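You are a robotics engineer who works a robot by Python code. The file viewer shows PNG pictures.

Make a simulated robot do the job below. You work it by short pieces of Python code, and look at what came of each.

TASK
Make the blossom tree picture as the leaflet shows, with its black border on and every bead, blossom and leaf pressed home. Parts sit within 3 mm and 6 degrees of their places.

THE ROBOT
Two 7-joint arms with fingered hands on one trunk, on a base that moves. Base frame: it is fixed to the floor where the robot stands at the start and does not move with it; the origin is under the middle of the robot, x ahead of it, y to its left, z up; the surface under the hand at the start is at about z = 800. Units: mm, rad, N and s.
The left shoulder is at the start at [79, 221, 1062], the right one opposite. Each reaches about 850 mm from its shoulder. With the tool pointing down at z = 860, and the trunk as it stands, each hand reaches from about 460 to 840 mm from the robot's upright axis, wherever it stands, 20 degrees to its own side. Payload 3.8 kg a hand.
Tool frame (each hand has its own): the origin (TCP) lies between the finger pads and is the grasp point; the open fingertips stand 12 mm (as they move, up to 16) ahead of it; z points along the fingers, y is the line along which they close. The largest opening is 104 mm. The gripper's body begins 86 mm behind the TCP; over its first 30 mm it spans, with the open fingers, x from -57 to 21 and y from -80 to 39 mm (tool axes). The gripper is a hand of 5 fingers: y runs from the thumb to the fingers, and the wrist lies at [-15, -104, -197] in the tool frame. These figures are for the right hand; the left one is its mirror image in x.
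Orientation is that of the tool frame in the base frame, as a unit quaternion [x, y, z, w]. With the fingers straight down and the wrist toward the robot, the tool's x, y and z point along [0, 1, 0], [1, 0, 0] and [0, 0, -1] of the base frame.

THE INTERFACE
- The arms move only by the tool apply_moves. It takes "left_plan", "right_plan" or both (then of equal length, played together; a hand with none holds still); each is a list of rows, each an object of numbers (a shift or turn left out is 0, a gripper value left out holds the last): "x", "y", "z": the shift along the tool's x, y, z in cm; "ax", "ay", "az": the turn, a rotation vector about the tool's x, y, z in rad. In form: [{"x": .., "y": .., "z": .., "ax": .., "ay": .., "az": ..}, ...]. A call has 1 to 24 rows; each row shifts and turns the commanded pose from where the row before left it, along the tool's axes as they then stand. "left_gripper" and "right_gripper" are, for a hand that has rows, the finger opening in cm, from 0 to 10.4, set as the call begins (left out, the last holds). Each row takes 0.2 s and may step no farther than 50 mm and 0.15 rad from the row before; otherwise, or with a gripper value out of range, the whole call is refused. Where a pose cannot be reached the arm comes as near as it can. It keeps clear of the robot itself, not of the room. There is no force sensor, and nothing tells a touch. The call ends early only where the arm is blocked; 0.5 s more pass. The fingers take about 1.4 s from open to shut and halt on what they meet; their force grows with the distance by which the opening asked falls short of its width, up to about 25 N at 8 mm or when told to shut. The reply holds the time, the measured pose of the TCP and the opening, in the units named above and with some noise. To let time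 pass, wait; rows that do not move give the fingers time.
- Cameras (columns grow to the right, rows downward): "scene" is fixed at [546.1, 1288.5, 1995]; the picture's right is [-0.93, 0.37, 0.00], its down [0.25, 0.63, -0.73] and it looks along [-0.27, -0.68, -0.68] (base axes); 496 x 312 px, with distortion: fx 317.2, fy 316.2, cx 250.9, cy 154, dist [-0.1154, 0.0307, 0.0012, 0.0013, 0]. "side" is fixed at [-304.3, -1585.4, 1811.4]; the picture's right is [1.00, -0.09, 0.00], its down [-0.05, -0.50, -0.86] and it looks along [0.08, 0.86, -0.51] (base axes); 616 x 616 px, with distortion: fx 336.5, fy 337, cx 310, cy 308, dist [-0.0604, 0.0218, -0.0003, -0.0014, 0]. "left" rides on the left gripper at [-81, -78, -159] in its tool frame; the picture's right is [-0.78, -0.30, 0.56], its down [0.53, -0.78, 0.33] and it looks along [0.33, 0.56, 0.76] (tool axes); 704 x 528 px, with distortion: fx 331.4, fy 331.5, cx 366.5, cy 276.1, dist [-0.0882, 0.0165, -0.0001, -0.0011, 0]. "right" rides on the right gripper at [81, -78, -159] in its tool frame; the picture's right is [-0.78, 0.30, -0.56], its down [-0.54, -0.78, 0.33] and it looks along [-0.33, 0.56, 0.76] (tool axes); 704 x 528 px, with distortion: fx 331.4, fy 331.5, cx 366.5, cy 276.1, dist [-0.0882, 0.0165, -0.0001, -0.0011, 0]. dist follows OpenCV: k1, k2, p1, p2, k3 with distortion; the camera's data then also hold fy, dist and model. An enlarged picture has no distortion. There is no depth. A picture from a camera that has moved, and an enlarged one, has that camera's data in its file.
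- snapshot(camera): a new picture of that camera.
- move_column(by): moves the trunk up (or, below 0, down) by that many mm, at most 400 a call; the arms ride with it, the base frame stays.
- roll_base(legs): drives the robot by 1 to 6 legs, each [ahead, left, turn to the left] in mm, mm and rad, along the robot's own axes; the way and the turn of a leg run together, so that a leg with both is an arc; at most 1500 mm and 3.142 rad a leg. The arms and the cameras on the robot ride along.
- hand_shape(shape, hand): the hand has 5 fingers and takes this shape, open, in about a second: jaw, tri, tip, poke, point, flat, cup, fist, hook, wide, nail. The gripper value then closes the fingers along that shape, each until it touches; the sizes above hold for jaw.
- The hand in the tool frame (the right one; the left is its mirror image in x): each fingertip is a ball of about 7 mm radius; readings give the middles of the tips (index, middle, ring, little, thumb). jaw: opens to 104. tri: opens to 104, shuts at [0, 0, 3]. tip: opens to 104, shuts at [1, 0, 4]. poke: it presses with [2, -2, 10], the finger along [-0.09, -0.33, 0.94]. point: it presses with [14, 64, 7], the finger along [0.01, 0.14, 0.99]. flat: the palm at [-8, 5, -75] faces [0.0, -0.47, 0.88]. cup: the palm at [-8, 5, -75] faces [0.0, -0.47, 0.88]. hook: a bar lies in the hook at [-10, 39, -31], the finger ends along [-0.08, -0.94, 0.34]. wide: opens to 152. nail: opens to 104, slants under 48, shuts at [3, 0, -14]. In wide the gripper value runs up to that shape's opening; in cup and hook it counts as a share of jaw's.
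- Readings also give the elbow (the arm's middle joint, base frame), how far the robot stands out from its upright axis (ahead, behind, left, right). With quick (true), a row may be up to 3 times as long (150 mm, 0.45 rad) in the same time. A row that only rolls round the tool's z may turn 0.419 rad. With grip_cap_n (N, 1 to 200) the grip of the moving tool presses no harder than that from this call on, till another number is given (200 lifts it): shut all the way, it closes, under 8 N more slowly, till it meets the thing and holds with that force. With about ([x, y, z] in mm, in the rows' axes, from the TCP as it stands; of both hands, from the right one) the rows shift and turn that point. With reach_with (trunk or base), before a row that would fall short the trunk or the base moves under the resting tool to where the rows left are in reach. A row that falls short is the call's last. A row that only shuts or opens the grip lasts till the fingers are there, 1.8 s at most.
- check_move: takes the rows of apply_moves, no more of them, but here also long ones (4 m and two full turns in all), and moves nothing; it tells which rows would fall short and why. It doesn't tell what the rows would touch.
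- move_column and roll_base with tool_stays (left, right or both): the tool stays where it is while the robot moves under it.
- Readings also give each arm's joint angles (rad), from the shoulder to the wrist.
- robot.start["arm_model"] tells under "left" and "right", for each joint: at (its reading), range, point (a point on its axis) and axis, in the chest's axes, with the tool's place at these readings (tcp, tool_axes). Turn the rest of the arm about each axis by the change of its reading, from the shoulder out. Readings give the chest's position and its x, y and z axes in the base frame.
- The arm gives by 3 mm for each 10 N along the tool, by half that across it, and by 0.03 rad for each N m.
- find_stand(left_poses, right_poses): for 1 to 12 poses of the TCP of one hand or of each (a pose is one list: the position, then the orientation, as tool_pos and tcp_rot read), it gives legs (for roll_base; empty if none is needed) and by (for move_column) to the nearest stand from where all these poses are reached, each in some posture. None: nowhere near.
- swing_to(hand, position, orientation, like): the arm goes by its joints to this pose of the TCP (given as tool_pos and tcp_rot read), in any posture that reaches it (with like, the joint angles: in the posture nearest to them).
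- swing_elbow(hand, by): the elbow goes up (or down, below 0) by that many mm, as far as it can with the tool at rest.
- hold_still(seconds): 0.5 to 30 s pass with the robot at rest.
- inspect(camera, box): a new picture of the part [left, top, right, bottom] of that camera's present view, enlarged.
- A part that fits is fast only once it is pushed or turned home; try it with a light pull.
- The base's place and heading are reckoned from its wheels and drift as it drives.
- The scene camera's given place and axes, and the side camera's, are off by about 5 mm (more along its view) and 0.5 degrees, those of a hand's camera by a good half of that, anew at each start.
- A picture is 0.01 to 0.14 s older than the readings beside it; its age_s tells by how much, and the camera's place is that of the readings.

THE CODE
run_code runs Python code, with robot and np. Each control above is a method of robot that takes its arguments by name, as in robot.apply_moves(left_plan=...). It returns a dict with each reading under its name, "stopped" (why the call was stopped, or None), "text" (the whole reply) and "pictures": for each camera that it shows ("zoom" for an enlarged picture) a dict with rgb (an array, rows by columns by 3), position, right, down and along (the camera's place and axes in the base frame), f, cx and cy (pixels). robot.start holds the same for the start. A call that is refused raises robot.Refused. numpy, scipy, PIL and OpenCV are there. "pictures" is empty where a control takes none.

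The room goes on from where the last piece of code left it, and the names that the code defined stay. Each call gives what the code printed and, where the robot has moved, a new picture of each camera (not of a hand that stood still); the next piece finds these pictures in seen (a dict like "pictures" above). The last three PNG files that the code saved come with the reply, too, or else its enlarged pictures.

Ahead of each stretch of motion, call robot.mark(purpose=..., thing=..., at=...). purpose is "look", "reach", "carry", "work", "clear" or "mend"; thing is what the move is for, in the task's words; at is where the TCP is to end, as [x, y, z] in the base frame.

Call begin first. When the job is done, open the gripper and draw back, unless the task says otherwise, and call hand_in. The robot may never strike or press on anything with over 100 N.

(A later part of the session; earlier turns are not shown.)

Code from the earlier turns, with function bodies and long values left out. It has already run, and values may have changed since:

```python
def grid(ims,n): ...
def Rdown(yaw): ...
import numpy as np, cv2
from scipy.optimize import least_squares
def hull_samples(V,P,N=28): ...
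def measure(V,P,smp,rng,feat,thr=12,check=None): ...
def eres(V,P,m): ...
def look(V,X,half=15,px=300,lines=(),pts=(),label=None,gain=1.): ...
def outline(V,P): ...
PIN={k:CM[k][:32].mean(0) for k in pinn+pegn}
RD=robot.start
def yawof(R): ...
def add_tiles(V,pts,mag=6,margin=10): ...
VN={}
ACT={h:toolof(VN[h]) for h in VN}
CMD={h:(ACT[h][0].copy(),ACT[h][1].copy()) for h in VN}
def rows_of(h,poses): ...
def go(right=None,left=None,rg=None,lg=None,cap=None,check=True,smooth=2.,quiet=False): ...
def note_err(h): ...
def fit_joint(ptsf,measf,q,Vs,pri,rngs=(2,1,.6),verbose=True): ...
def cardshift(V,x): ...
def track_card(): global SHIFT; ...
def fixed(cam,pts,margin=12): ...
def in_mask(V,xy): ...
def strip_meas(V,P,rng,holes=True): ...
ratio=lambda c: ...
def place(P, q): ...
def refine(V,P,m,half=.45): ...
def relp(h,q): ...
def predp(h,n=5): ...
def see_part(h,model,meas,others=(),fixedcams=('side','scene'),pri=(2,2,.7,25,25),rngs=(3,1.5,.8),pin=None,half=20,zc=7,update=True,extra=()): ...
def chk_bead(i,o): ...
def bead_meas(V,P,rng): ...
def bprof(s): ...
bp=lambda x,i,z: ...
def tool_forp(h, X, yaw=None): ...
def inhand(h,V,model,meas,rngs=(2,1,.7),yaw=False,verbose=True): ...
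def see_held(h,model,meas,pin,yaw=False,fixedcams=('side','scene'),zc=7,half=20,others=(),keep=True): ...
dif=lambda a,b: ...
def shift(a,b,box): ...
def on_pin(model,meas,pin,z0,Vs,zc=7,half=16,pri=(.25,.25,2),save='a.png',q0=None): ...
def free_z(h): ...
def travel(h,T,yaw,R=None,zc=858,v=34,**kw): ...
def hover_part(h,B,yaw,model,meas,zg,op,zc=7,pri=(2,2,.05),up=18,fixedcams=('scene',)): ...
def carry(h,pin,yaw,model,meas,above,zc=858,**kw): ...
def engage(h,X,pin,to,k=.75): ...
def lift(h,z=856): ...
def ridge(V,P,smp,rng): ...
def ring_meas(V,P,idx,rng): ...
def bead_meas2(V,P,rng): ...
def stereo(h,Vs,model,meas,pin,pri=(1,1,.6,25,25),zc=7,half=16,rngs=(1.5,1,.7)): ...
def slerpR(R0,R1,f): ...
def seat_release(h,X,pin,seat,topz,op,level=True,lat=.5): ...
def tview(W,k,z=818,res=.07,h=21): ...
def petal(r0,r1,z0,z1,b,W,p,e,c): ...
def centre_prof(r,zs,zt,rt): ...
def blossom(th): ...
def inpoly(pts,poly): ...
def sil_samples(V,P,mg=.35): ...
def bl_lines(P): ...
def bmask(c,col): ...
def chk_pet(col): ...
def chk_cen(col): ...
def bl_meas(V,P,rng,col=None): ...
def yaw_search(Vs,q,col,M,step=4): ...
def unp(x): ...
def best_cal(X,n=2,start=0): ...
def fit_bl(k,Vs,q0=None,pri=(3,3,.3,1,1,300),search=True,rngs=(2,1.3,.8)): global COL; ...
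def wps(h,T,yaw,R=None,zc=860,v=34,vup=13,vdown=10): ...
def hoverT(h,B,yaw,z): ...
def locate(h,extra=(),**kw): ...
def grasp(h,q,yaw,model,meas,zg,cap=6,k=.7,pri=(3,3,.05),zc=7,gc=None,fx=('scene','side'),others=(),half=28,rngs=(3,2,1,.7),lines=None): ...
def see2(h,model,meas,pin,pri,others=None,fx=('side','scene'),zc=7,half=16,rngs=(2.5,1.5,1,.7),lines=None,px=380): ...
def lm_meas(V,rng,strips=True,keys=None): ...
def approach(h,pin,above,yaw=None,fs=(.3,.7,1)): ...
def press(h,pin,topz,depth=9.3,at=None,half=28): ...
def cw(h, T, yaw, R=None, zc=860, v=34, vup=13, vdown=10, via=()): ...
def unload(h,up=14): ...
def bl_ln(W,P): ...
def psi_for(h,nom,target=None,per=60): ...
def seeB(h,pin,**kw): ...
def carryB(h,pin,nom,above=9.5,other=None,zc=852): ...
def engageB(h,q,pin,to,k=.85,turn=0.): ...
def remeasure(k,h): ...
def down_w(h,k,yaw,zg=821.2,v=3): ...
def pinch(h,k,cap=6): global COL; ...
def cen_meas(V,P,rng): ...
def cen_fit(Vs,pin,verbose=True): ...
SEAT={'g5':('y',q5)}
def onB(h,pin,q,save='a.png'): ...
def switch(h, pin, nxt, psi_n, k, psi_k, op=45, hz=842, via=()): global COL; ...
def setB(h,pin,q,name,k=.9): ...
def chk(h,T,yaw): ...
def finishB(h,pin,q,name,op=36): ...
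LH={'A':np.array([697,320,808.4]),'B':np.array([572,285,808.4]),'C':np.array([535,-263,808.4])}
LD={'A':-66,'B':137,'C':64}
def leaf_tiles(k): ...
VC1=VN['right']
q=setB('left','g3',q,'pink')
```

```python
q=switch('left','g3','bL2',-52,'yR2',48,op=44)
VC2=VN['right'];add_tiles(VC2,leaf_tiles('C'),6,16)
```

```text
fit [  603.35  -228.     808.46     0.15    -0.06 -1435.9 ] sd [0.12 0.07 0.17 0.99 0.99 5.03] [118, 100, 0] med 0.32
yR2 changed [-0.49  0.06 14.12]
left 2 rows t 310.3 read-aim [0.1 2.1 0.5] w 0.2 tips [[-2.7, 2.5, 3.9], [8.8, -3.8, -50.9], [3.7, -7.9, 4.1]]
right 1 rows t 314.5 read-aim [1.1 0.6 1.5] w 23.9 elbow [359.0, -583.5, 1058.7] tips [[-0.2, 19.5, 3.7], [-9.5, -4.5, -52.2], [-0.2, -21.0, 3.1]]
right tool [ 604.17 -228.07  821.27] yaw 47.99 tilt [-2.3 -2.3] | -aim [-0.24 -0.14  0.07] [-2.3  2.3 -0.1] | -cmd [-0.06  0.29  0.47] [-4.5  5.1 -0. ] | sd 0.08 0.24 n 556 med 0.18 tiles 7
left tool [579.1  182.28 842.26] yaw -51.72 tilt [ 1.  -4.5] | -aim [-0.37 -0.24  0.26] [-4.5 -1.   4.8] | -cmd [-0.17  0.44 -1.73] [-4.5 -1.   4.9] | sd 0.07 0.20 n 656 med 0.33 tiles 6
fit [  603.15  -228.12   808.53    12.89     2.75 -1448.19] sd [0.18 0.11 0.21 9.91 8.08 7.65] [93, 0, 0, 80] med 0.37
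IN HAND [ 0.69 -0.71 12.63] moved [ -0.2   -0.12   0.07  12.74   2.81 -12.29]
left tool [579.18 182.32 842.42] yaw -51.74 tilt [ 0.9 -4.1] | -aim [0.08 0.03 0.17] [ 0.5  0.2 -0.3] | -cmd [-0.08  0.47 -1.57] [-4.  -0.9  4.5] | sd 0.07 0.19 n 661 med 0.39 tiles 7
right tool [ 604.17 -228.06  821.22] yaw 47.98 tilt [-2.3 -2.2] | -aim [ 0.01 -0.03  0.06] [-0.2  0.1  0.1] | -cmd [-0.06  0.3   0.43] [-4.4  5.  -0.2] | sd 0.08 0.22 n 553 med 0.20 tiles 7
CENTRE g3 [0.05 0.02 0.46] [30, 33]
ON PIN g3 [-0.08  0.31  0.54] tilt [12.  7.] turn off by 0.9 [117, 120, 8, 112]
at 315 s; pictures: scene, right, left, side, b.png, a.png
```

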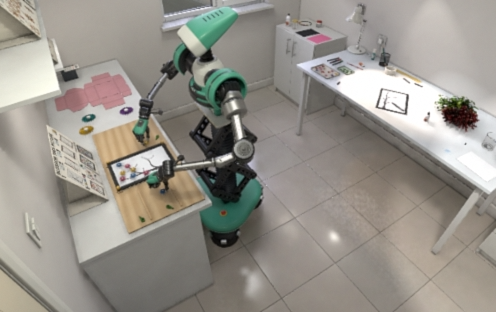

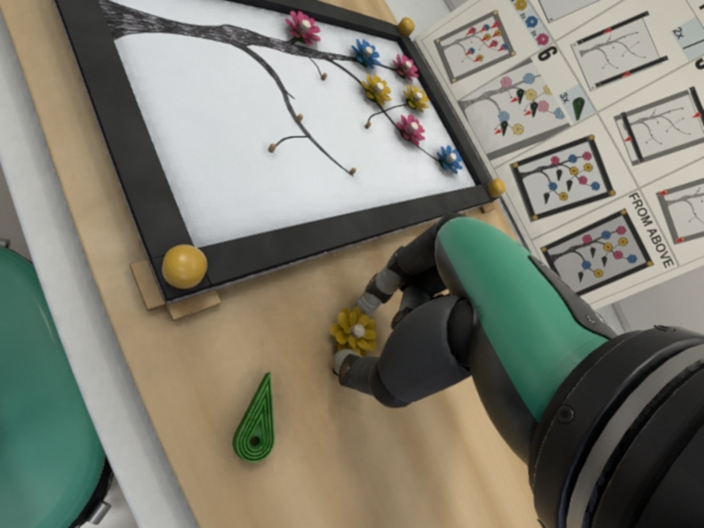

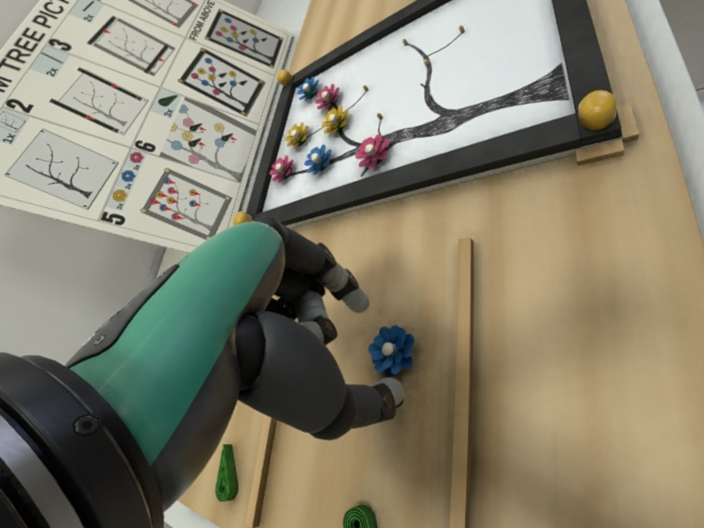

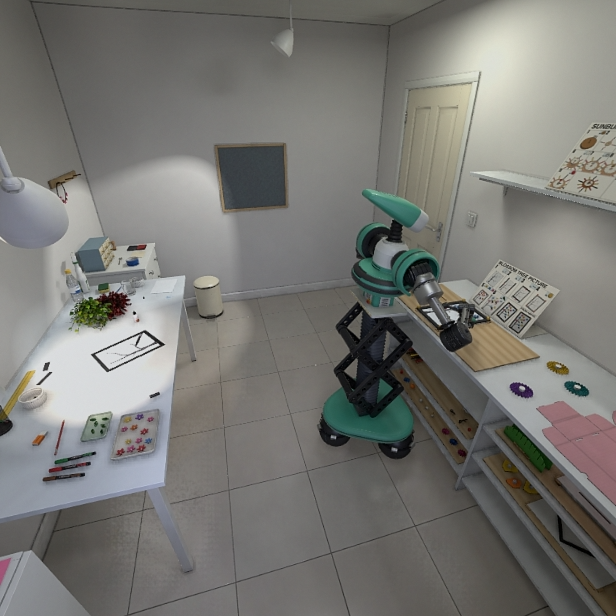

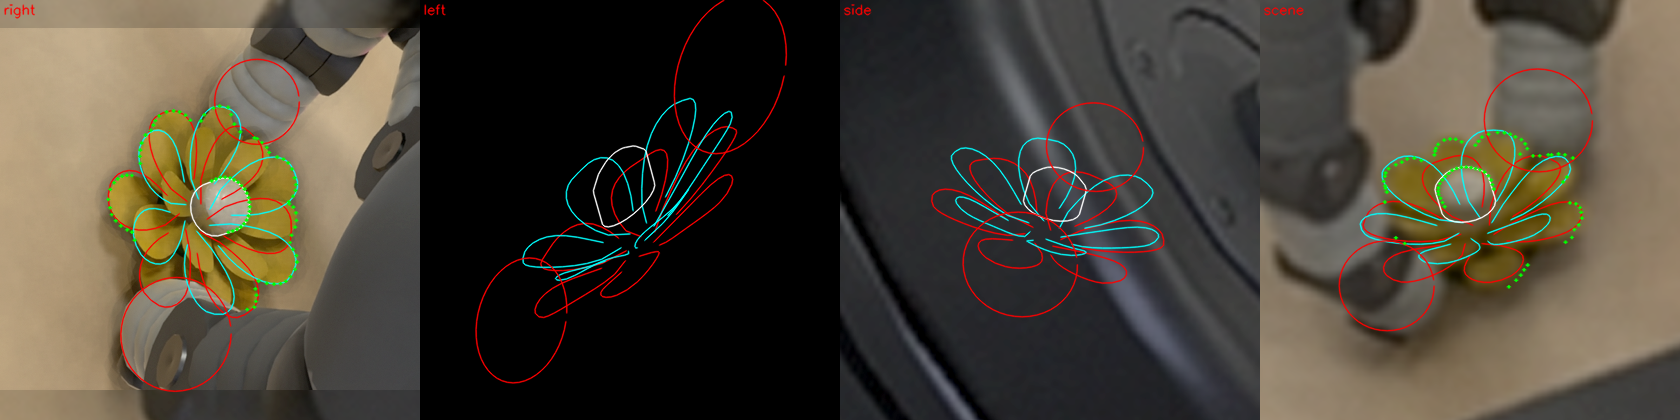

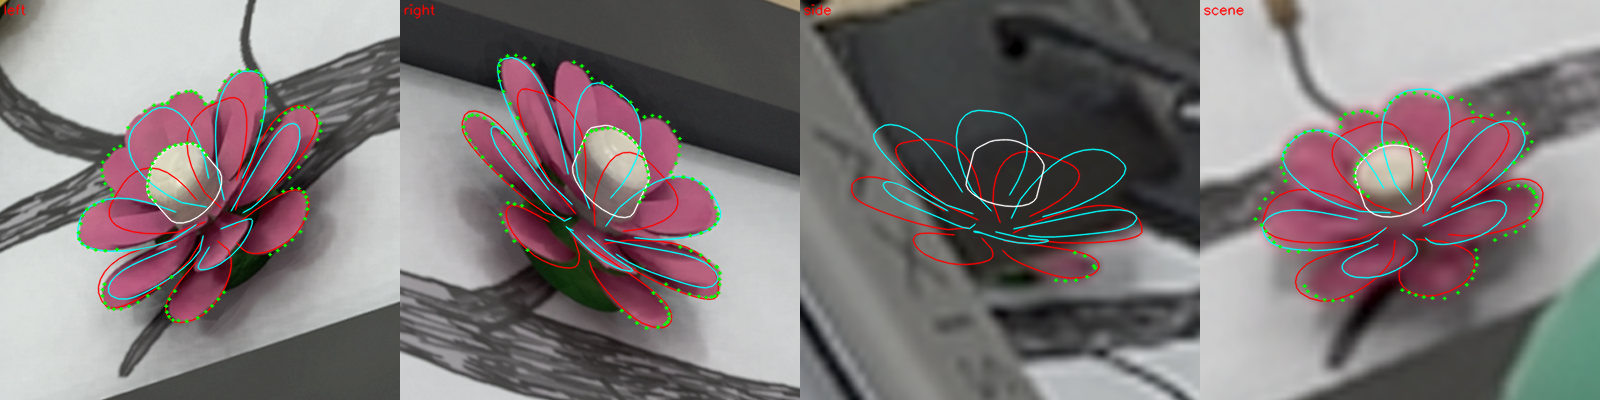

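```python
VA1=VN['left'];add_tiles(VA1,leaf_tiles('A')+leaf_tiles('B'),6,16)
carryB('right','g9',50)
q=seeB('right','g9');note_err('right')
```

```text
psi 51.17124456131657
right 12 rows t 317.4 read-aim [0.8 0.9 1.1] w 23.7 elbow [416.6, -480.0, 1010.3] tips [[-0.2, 19.5, 3.7], [-9.1, -1.6, -58.8], [-0.2, -21.0, 3.1]]
right tool [ 643.62 -112.02  838.05] yaw 51.23 tilt [ -2.9 -15. ] | -aim [-0.82 -0.83  1.52] [-0.2  4.4  1.1] | -cmd [-0.41  0.53  1.16] [-0.2  4.4  1.1] | sd 0.06 0.28 n 536 med 0.34 tiles 8
left tool [579.11 182.35 842.21] yaw -51.71 tilt [ 0.7 -4.8] | -aim [-0.07  0.03 -0.21] [-0.8  0.2  0.5] | -cmd [-0.16  0.5  -1.78] [-4.8 -0.7  5. ] | sd 0.08 0.19 n 618 med 0.44 tiles 7
fit [  642.75  -112.78   825.35   -31.95     5.3  -1409.88] sd [0.07 0.07 0.06 4.98 4.31 4.82] [97, 101, 11, 75] med 0.37
PART - PIN g9 [-0.72 -1.27 10.95] tilt [-32.   5.] yaw -80.8 in hand [ 0.29 -0.95 12.73]
turn off by -1.0
at 317 s; pictures: scene, right, side, b.png
```

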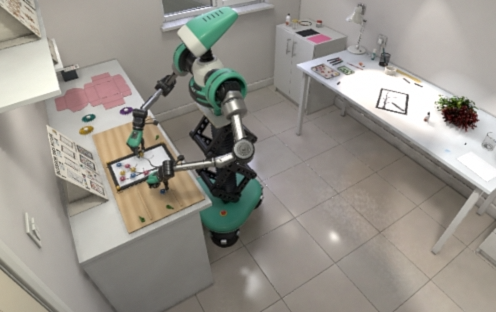

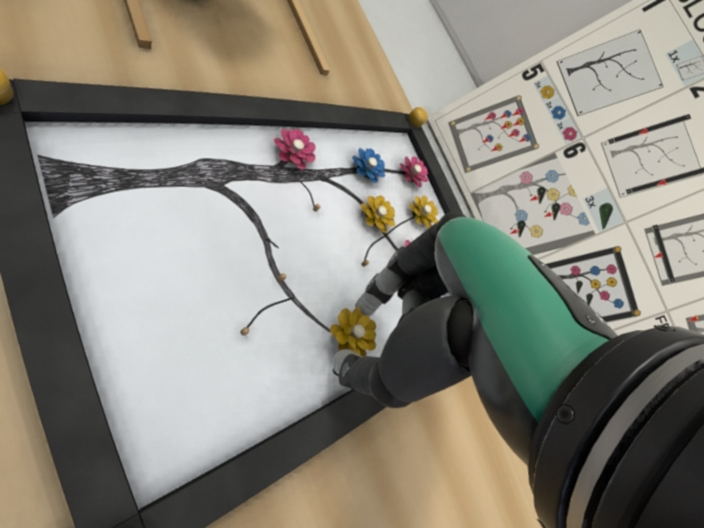

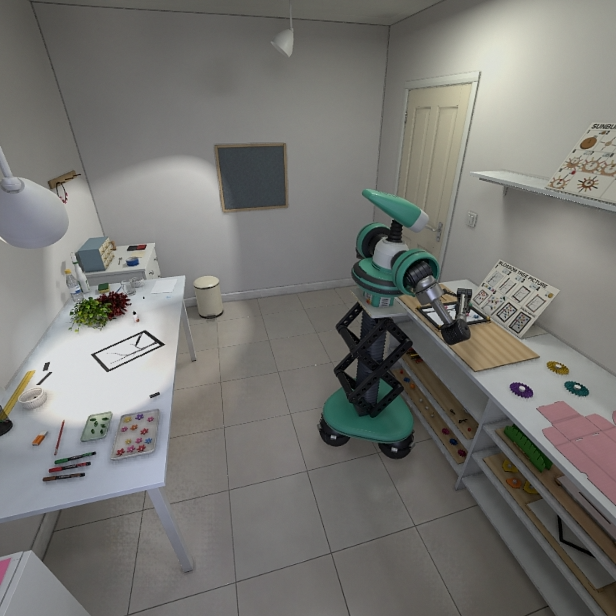

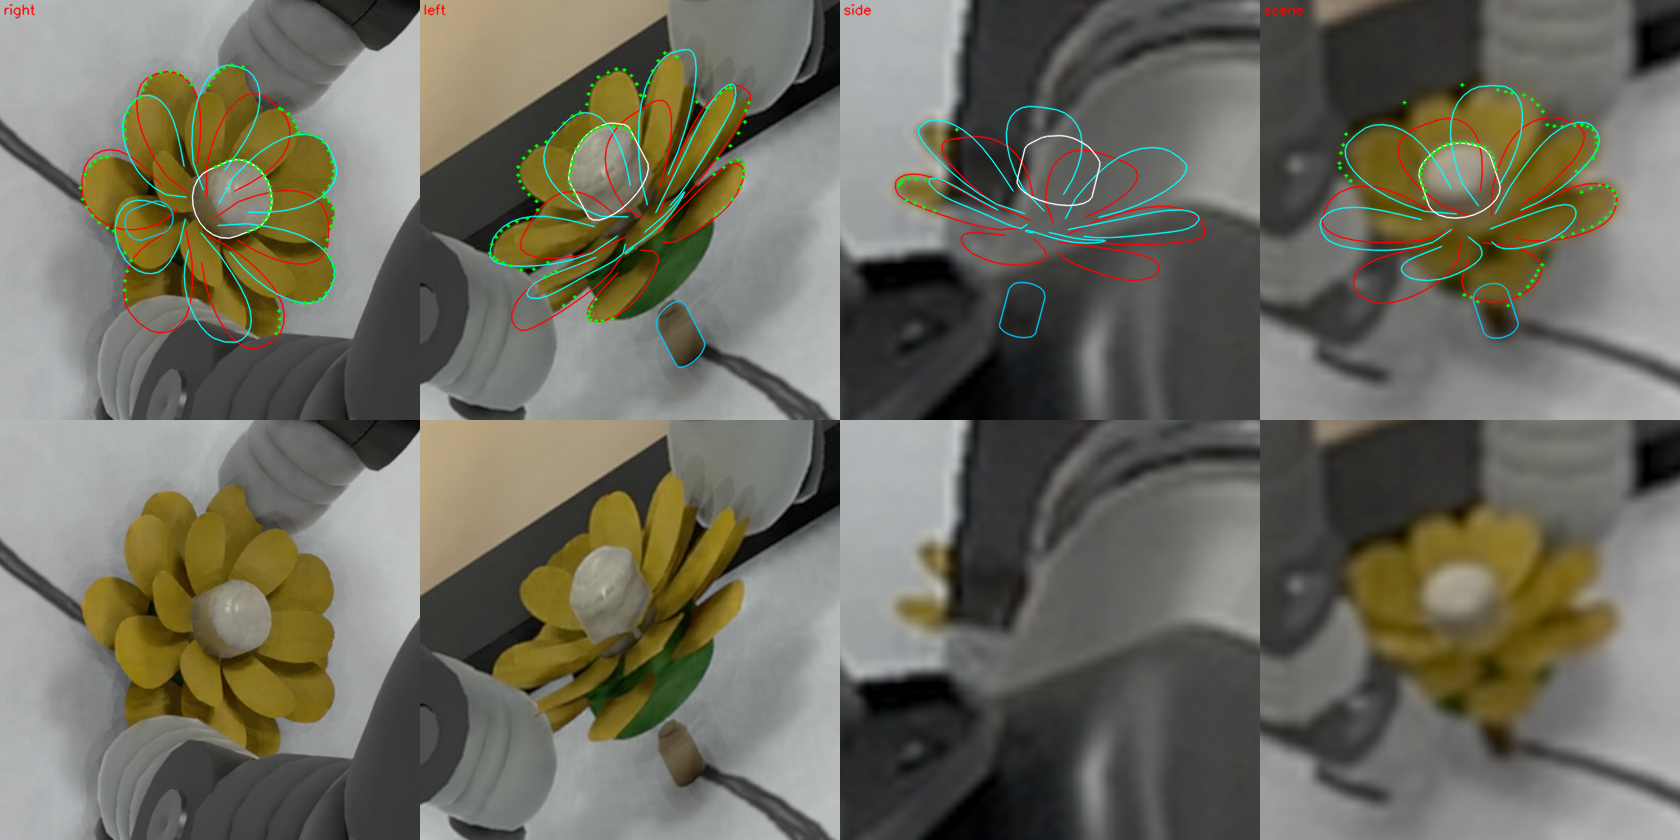

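```python
q=setB('right','g9',q,'yellow')
```

```text
right 4 rows t 318.7 read-aim [ 0.6 -1.4 -1.5] w 23.7 tips [[-0.2, 19.5, 3.7], [-9.1, -1.6, -58.8], [-0.2, -21.0, 3.1]]
right tool [ 644.88 -111.2   828.98] yaw 51.22 tilt [ -3.5 -13.9] | -aim [ 0.62 -0.32 -0.74] [ 1.3  0.6 -0.2] | -cmd [0.17 0.2  0.44] [1.  5.  0.9] | sd 0.06 0.29 n 512 med 0.30 tiles 9
left tool [579.18 182.35 842.25] yaw -51.71 tilt [ 1.  -4.5] | -aim [0.07 0.01 0.04] [ 0.3 -0.2  0.1] | -cmd [-0.09  0.51 -1.74] [-4.5 -1.   5.1] | sd 0.08 0.22 n 599 med 0.43 tiles 7
fit [  643.56  -111.93   816.64   -29.      27.64 -1426.53] sd [0.08 0.07 0.06 4.8  4.58 5.07] [94, 98, 1, 94] med 0.35
PART - PIN g9 [ 0.09 -0.43  2.24] tilt [-29.  28.] yaw -81.7 in hand [ 0.64 -1.24 12.36]
turn off by -1.9
right 2 rows t 319.4 read-aim [0.8 0.1 0.6] w 23.7 tips [[-0.2, 19.5, 3.7], [-9.1, -1.6, -58.8], [-0.5, -20.7, 2.6]]
right 6 rows t 321.8 read-aim [ 1.1 -0.   0.7] w 36.8 tips [[0.2, 26.0, 4.0], [-7.7, -4.2, -46.8], [-0.3, -25.6, 2.2]]
right tool [ 644.3  -110.56  845.04] yaw 51.29 tilt [ 1.1 -4.5] | -aim [-0.02  0.85 -0.06] [-4.5 -1.1  1.3] | -cmd [0.22 1.04 0.39] [-3.6  3.8  2.1] | sd 0.06 0.32 n 542 med 0.29 tiles 7
left tool [579.2  182.41 842.22] yaw -51.72 tilt [ 0.7 -4.8] | -aim [ 0.01  0.05 -0.03] [-0.3  0.3 -0.3] | -cmd [-0.07  0.56 -1.78] [-4.8 -0.7  4.8] | sd 0.08 0.22 n 598 med 0.42 tiles 8
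CENTRE g9 [ 0.09 -0.4   0.31] [31, 28]
ON PIN g9 [ 0.05 -0.55  0.48] tilt [-13.  -4.] turn off by -1.0 [105, 122, 8, 106]
right 7 rows t 324.9 read-aim [-0.1 -0.8 10. ] w 0.2 tips [[2.1, 2.2, 4.0], [-8.0, -3.0, -57.6], [-1.2, -7.4, 2.6]]
right tool [ 643.31 -111.14  841.31] yaw 51.29 tilt [ 3.1 -3. ] | -aim [-1.   -0.07  0.31] [ 1.5 -2.  -0.1] | -cmd [-0.82  0.92 10.  ] [-2.1  1.9  2. ] | sd 0.06 0.29 n 516 med 0.32 tiles 8
PRESS about 32 N, tool z - top 10.9
left tool [577.17 181.73 842.93] yaw -51.73 tilt [ 2.8 -4.4] | -aim [-2.03 -0.67  0.71] [ 0.4 -2.1 -0.1] | -cmd [-2.1  -0.11 -1.06] [-4.3 -2.8  4.7] | sd 0.07 0.21 n 600 med 0.32 tiles 8
at 325 s; pictures: scene, right, side, b.png, a.png, c.png
```

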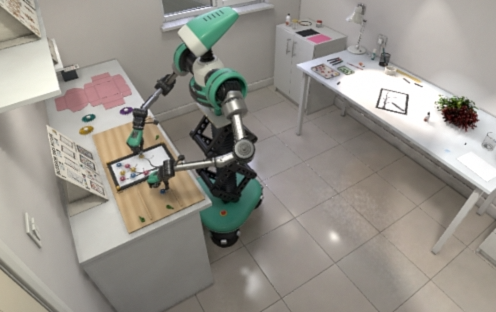

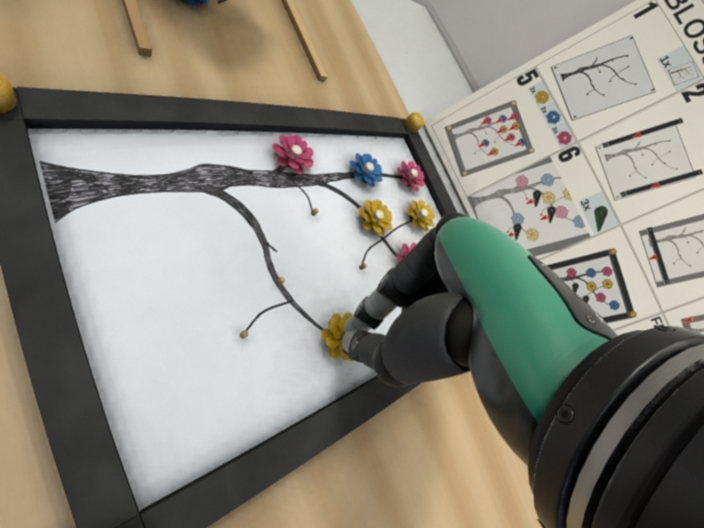

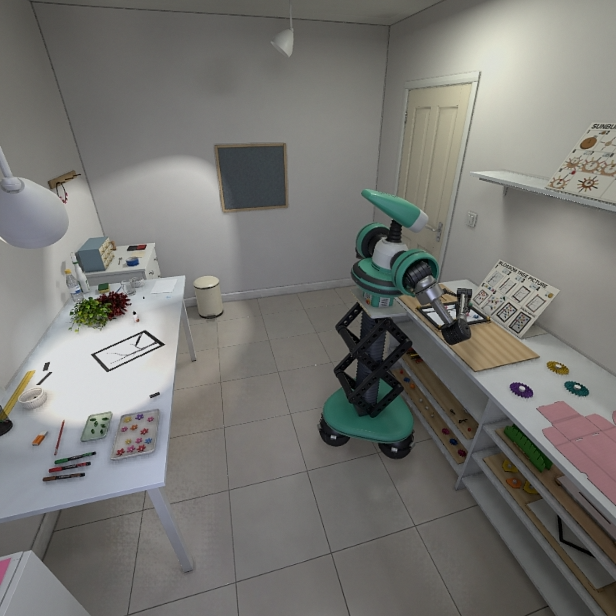

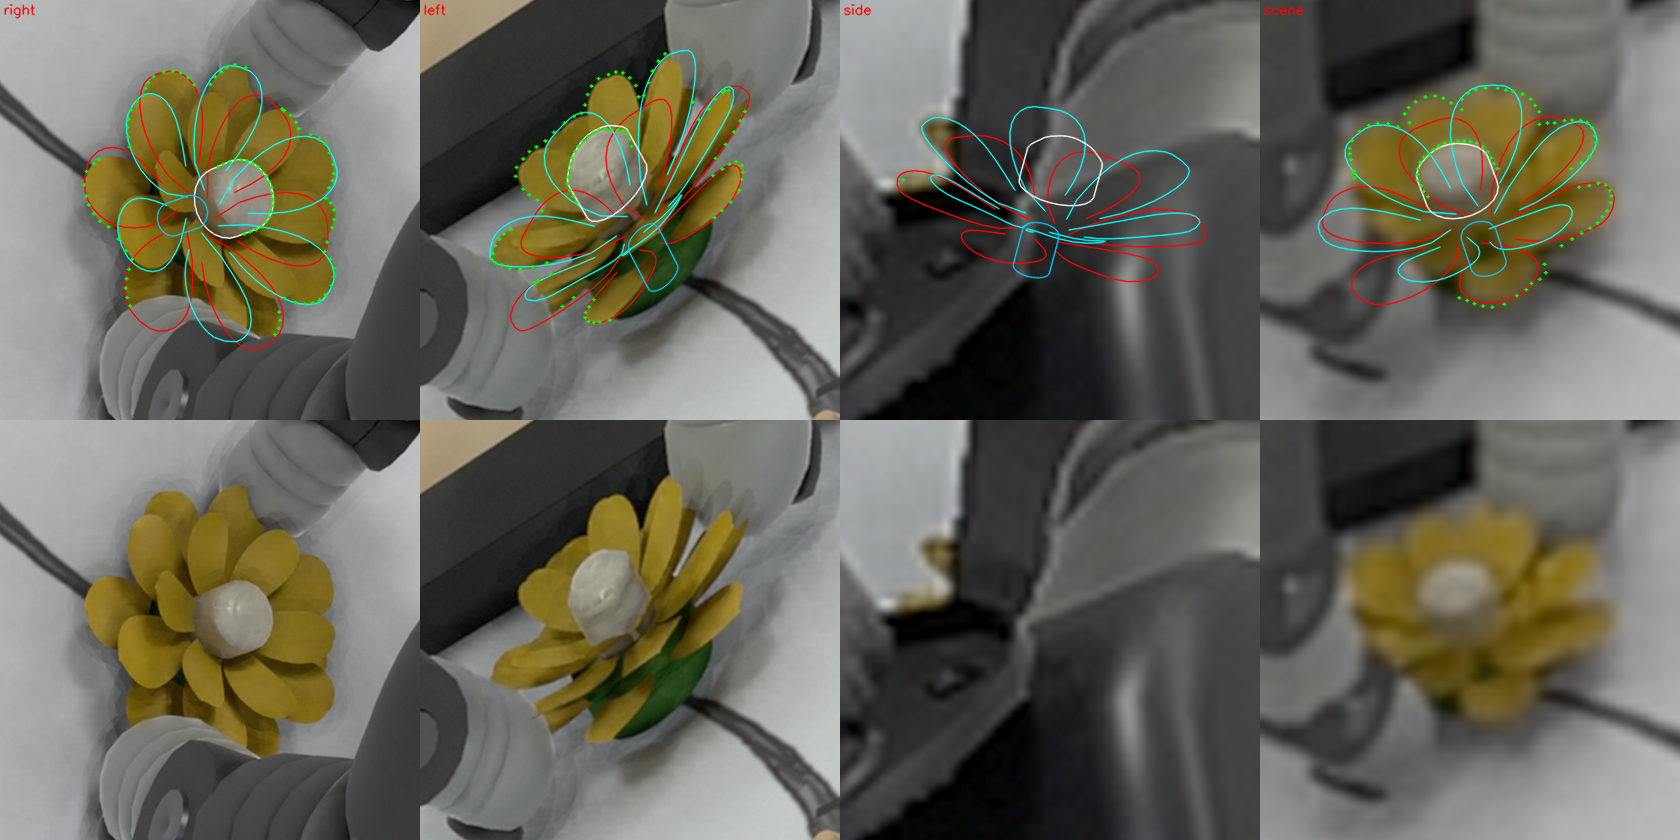

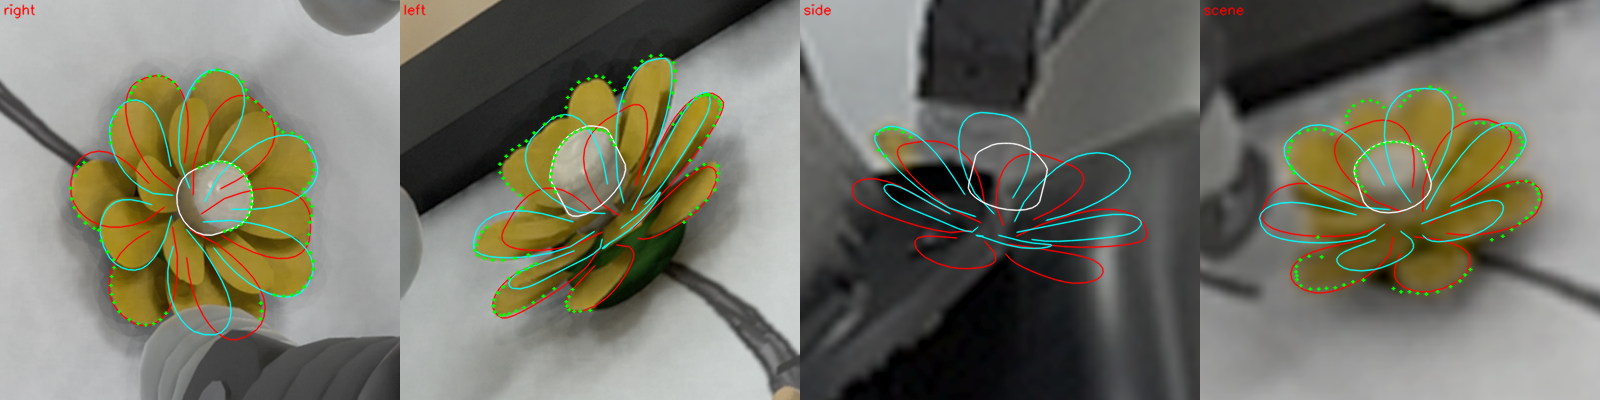

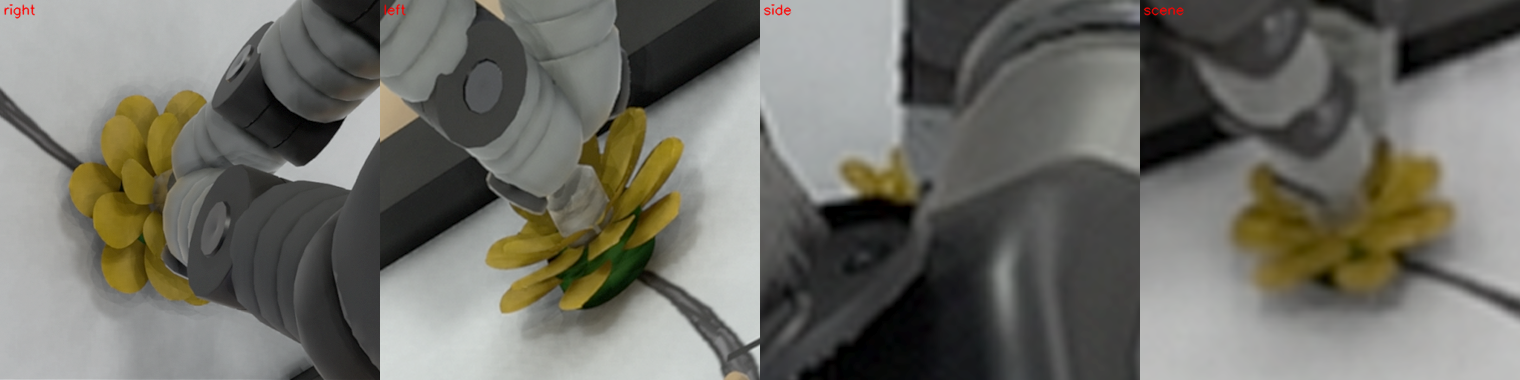

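```python
def leaf_ring(r,c,L,n=25):
    a0=np.arccos(r/(L-c));a=np.linspace(a0,2*np.pi-a0,n);arc=np.c_[c+r*np.cos(a),r*np.sin(a)]
    return np.vstack([arc,[[L,0]]])
def leaf_model(r,c,L,H,rh=2.6):
    g=leaf_ring(r,c,L);a=np.arange(24)*np.pi/12
    return np.vstack([np.c_[g,np.zeros(len(g))],np.c_[g,np.full(len(g),H)],np.c_[rh*np.cos(a),rh*np.sin(a),np.full(24,H-1)]])
NL=26
gfeat=lambda c:170*np.minimum((c[...,0]+6)/(c[...,1]+6),1.3)
def isg(c): return c[1]>1.22*c[0] and c[1]>1.25*c[2] and c[1]>14
def chk_leaf(i,o): return isg(i) and not isg(o)
LOWCUT=False
def leaf_meas(V,P,rng):
    a,b,w,nn=hull_samples(V,P[:2*NL],80);hand=V.cam in('left','right')
    m=measure(V,P,(a,b,w,nn),rng,gfeat,10,chk_leaf)
    if len(m[0])==0: return m
    m=refine(V,P,m)
    wt=np.minimum(m[5],V.depth(P[m[0]])/(.2 if hand else 1.))
    low=(m[0]<NL)&(m[1]<NL)
    if P[:NL,2].min()<809.5 or LOWCUT: wt=np.where(low,wt*.4,wt)
    return m[:5]+(wt,)
def lf_ln(W,P): return [(outline(W,P[:2*NL]),(255,0,0)),(np.vstack([P[NL:2*NL],P[NL:NL+1]]),(255,255,0)),(P[2*NL:],(0,255,255))]
LT=np.array([9.5,0,32,8.]);QL={k:np.r_[LH[k],0,0,np.radians(LD[k])*1e3] for k in LH}
VSl=fixed('scene',sum([leaf_tiles(k) for k in 'ABC'],[]));VDl=fixed('side',sum([leaf_tiles(k) for k in 'ABC'],[]))
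LVs={'C':[VC1,VC2,VSl,VDl],'A':[VA1,VSl,VDl],'B':[VA1,VSl,VDl]}
LM=leaf_model(*LT);cen=lambda q:place(np.array([[10,0,4.]]),q)[0]
grid([look(W,cen(QL[k]),30,340,lf_ln(W,place(LM,QL[k])),label=k+W.cam,gain=1.3) for k in 'CAB' for W in LVs[k]],5).save('a.png')
```

```text
at 325 s; pictures: a.png
```

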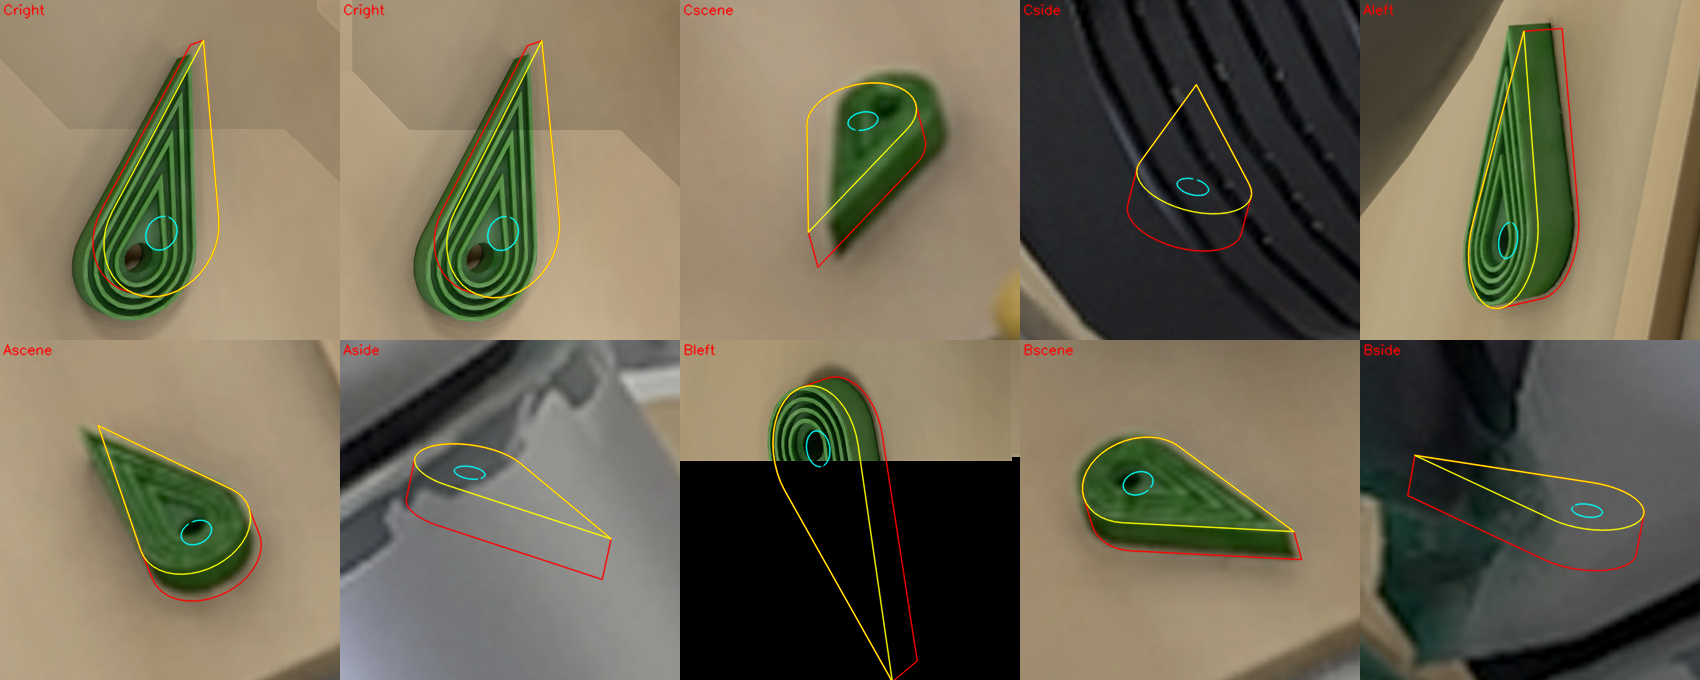

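```python
LVs={'C':[VC1,VC2,VSl],'A':[VA1,VSl],'B':[VA1,VSl]}
QL['C'][:2]+=[-4.5,-3.5]
x=np.r_[9.5,32,8.,np.concatenate([QL[k][[0,1,5]] for k in 'CAB'])];x0=x.copy();pri=np.r_[1,2,1.5,np.tile([4,4,150],3)]
def unp(x): return leaf_model(x[0],0,x[1],x[2]),{k:np.r_[x[3+3*i:5+3*i],808.4,0,0,x[5+3*i]] for i,k in enumerate('CAB')}
for rng in (4,3,2,1.2,.8,.6):
    M,qs=unp(x);ms={k:[leaf_meas(W,place(M,qs[k]),rng*(1.4 if W.cam=='scene' else 1)) for W in LVs[k]] for k in 'CAB'}
    def res(x):
        M,qs=unp(x);return np.concatenate([(x-x0)/pri]+[eres(W,place(M,qs[k]),m) for k in 'CAB' for W,m in zip(LVs[k],ms[k]) if len(m[0])])
    s=least_squares(res,x,loss='soft_l1',x_scale=pri);x=s.x
print(x[:3],np.median(np.abs(s.fun[12:])));LM,QL=unp(x);LT=np.array([x[0],0,x[1],x[2]])
for k in QL: print(k,QL[k][:2],np.degrees(QL[k][5]*1e-3))
grid([look(W,cen(QL[k]),27,450,lf_ln(W,place(LM,QL[k])),[(m[4],(0,255,0))],label=k+W.cam,gain=1.3) for k in 'CAB' for W,m in zip(LVs[k],ms[k])],4).save('a.png')
```

```text
[ 9.01 33.29  8.79] 0.20227060195089266
C [ 530.64 -265.24] 62.22608340800284
A [697.38 320.23] -61.624050558229975
B [573.19 284.93] 136.1527221926012
at 325 s; pictures: a.png
```

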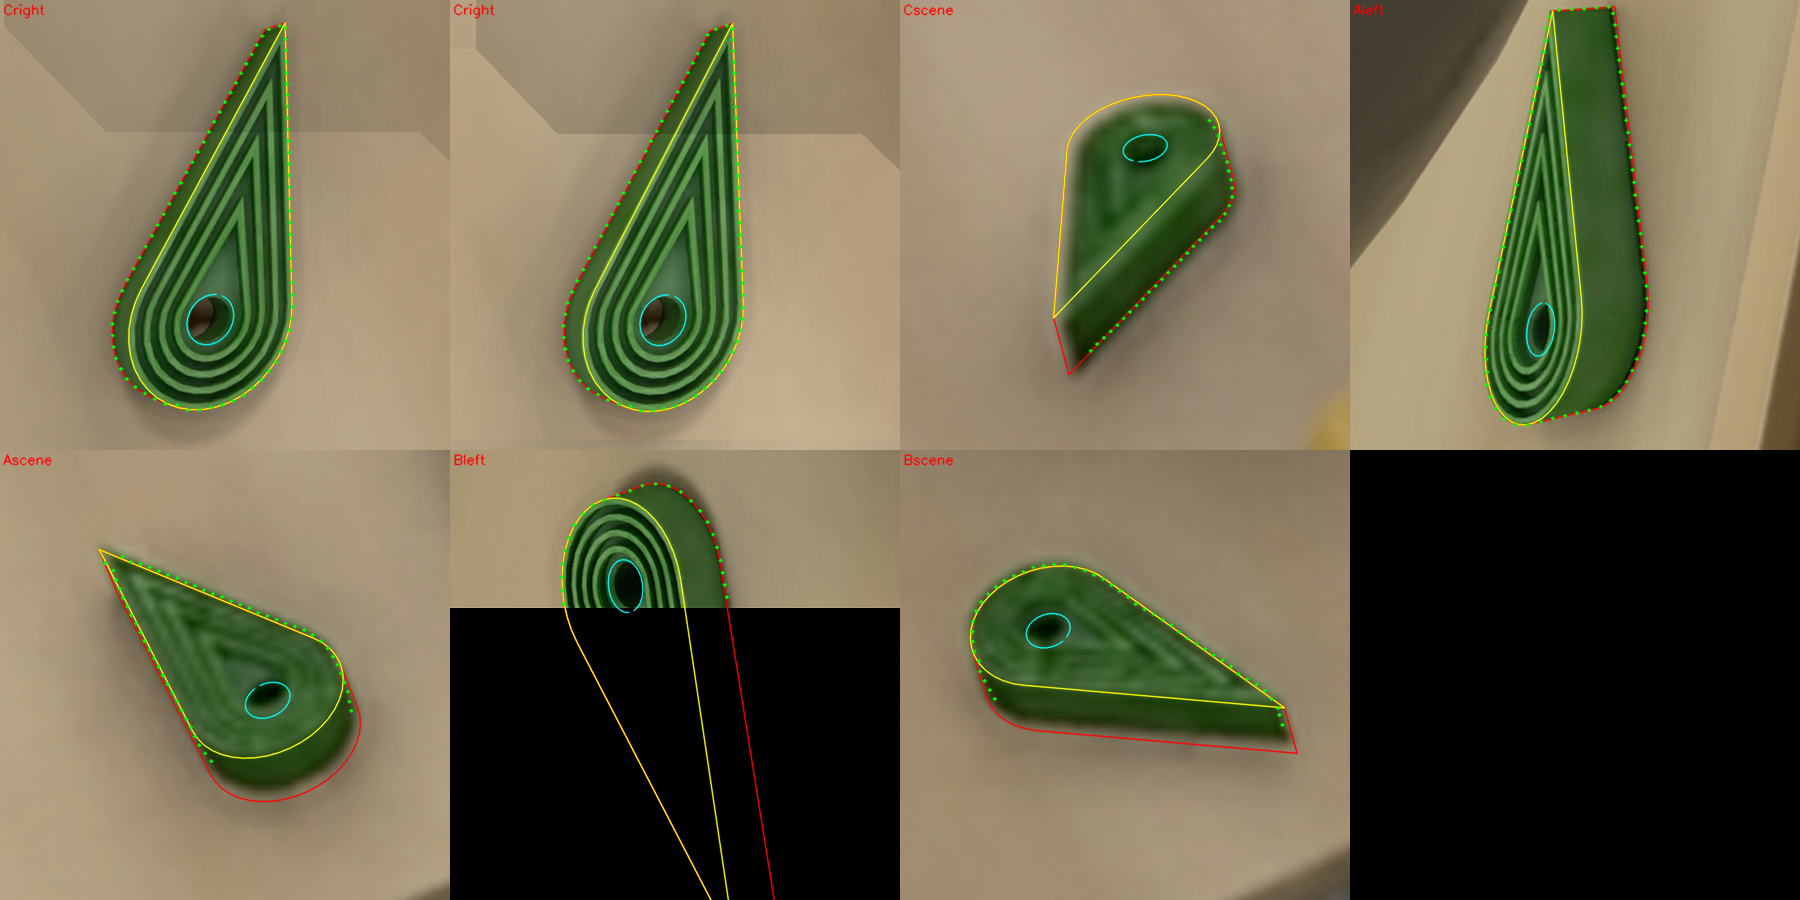

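```python
def chk_path(h,pts,step=25):
    P,R=CMD[h];cur=np.r_[P,yawof(R)];poses=[]
    for p in pts:
        p=np.array(p,float);n=int(np.ceil(max(abs(p[3]-cur[3])/step,1)))
        for i in range(1,n+1):
            w=cur+(p-cur)*i/n;poses.append((w[:3],Rdown(w[3])))
        cur=p
    a=ACT[h];ACT[h]=CMD[h];rows=rows_of(h,poses);ACT[h]=a
    t=robot.check_move(**{h+'_plan':rows})['text'];return len(rows),t.split('fingertips')[0][:600]
C=QL['C'][:2];A=QL['A'][:2];B=QL['B'][:2]
for pk,pl,pin in ((144,-23,'l2'),(152,-15,'l3'),(160,-7,'l3'),(144,-23,'l1')):
    print('right',pk,pl,pin,chk_path('right',[[*PIN['g9'][:2],865,51],[*C,865,pk],[*C,818,pk],[*C,860,pk],[*PIN[pin][:2],860,pl],[*PIN[pin][:2],824,pl]]))
for pk,pl,pin in ((-124,-5,'l3'),(-134,-15,'l3'),(-142,-23,'l1')):
    print('left B',pk,pl,pin,chk_path('left',[[*B,865,pk],[*B,818,pk],[*B,860,pk],[*PIN[pin][:2],860,pl],[*PIN[pin][:2],824,pl]]))
for pk,pl,pin in ((20,-23,'l1'),(20,-23,'l2')):
    print('left A',pk,pl,pin,chk_path('left',[[*A,865,pk],[*A,818,pk],[*A,860,pk],[*PIN[pin][:2],860,pl],[*PIN[pin][:2],824,pl]]))
print(RD['right_joint angles'],RD['left_joint angles'],RD['chest position'],RD['robot x, y, heading'])
```

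```text
right 144 -23 l2 (15, 'every row is in reach\nright ')
right 152 -15 l3 (16, 'every row is in reach\nright ')
right 160 -7 l3 (16, 'every row is in reach\nright ')
right 144 -23 l1 (15, 'every row is in reach\nright ')
left B -124 -5 l3 (11, 'every row is in reach\nleft ')
left B -134 -15 l3 (12, 'every row is in reach\nleft ')
left B -142 -23 l1 (12, 'every row is in reach\nleft ')
left A 20 -23 l1 (8, 'every row is in reach\nleft ')
left A 20 -23 l2 (8, 'every row is in reach\nleft ')
[0.557, 0.606, -0.869, 1.89, 0.639, -1.089, 0.208] [0.316, 1.011, -0.463, 1.766, 1.466, -1.04, -0.808] [175.5, -151.7, 1228.3] [191.8, -144.8, 0.191]
at 325 s; pictures: scene, side
```

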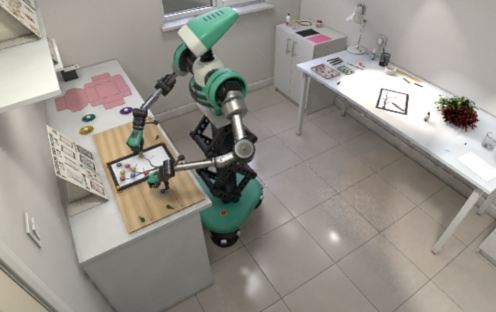

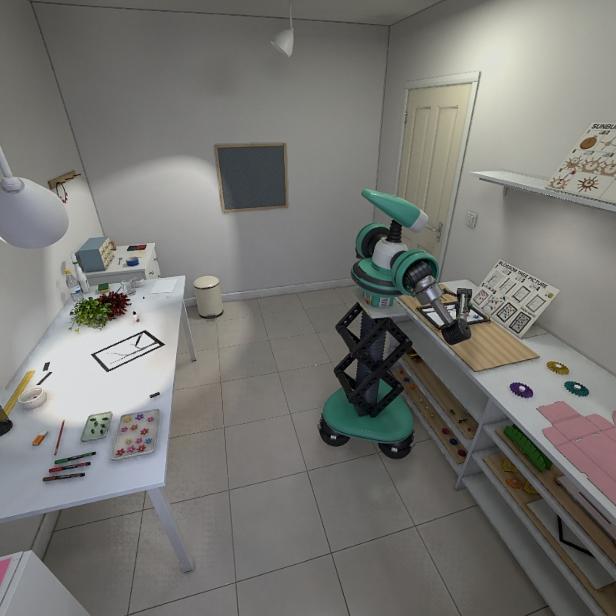

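```python
remeasure('bL2','left')
robot.mark(purpose="clear",thing="the pressed blossom",at=[644,-111,848])
unload('right',16);ACT['left']=UNL['left']
robot.mark(purpose="reach",thing="the last blue blossom (left hand) and a leaf (right hand)",at=[579,183,821])
T=np.array([565,-280,872.])
go(right=cw('right',T,85,zc=866,v=24),left=down_w('left','bL2',-52),rg=29,quiet=True);ACT['right']=(T,Rdown(85))
q=pinch('left','bL2');note_err('right')
COL='y';SEAT['g9']=(COL,onB('right','g9',SEAT['g9'][1]));COL='b'
```

```text
fit [578.33 182.79 808.6    0.07   0.01 661.57] sd [0.15 0.09 0.2  0.99 0.99 5.1 ] [120, 81, 0] med 0.42
bL2 changed [-0.22  0.23  9.62]
right 2 rows t 325.8 read-aim [ 0.8 -0.4  0.8] w 0.2 tips [[2.1, 2.2, 4.0], [-7.3, -1.8, -59.7], [-1.2, -7.4, 2.6]]
left 1 rows t 330.2 read-aim [ 1.8  0.2 -0.2] w 23.8 elbow [200.7, 314.8, 1063.3] tips [[-0.1, 18.3, 3.9], [8.5, -4.8, -51.9], [0.1, -21.9, 3.0]]
left tool [579.5  183.58 820.84] yaw -52.24 tilt [3.6 3.9] | -aim [ 0.26  0.9  -0.36] [ 3.9 -3.6 -4.2] | -cmd [ 0.2   1.36 -2.14] [-0.8 -4.3  0.6] | sd 0.08 0.23 n 573 med 0.30 tiles 6
right tool [ 565.02 -280.22  872.98] yaw 85.04 tilt [-3.   1.9] | -aim [ 0.02 -0.22  0.98] [1.9 3.  0.6] | -cmd [-0.33  0.41  0.78] [1.9 3.  0.6] | sd 0.22 0.40 n 493 med 0.20 tiles 6
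fit [577.62 183.21 808.72 -19.53 -13.49 663.1 ] sd [0.13 0.1  0.1  5.99 4.88 5.35] [100, 84, 0, 40] med 0.51
IN HAND [-1.78 -0.84 12.11] moved [ -0.71   0.41   0.11 -19.61 -13.5    1.52]
right tool [ 565.01 -280.1   872.83] yaw 85.02 tilt [-3.1  2.2] | -aim [-0.01  0.12 -0.15] [ 0.3  0.1 -0.2] | -cmd [-0.34  0.53  0.64] [2.2 3.1 0.4] | sd 0.19 0.35 n 486 med 0.22 tiles 6
left tool [579.57 183.62 820.81] yaw -52.25 tilt [3.5 3.5] | -aim [ 0.07  0.03 -0.03] [-0.4  0.1 -0.2] | -cmd [ 0.27  1.4  -2.17] [-1.2 -4.1  0.4] | sd 0.08 0.22 n 573 med 0.44 tiles 6
CENTRE g9 [ 0.06 -0.08  0.42] [11, 28]
ON PIN g9 [ 0.2  -0.37  0.55] tilt [-15. -17.] turn off by -0.5 [61, 111, 0, 114]
at 330 s; pictures: scene, right, left, side, b.png, a.png
```

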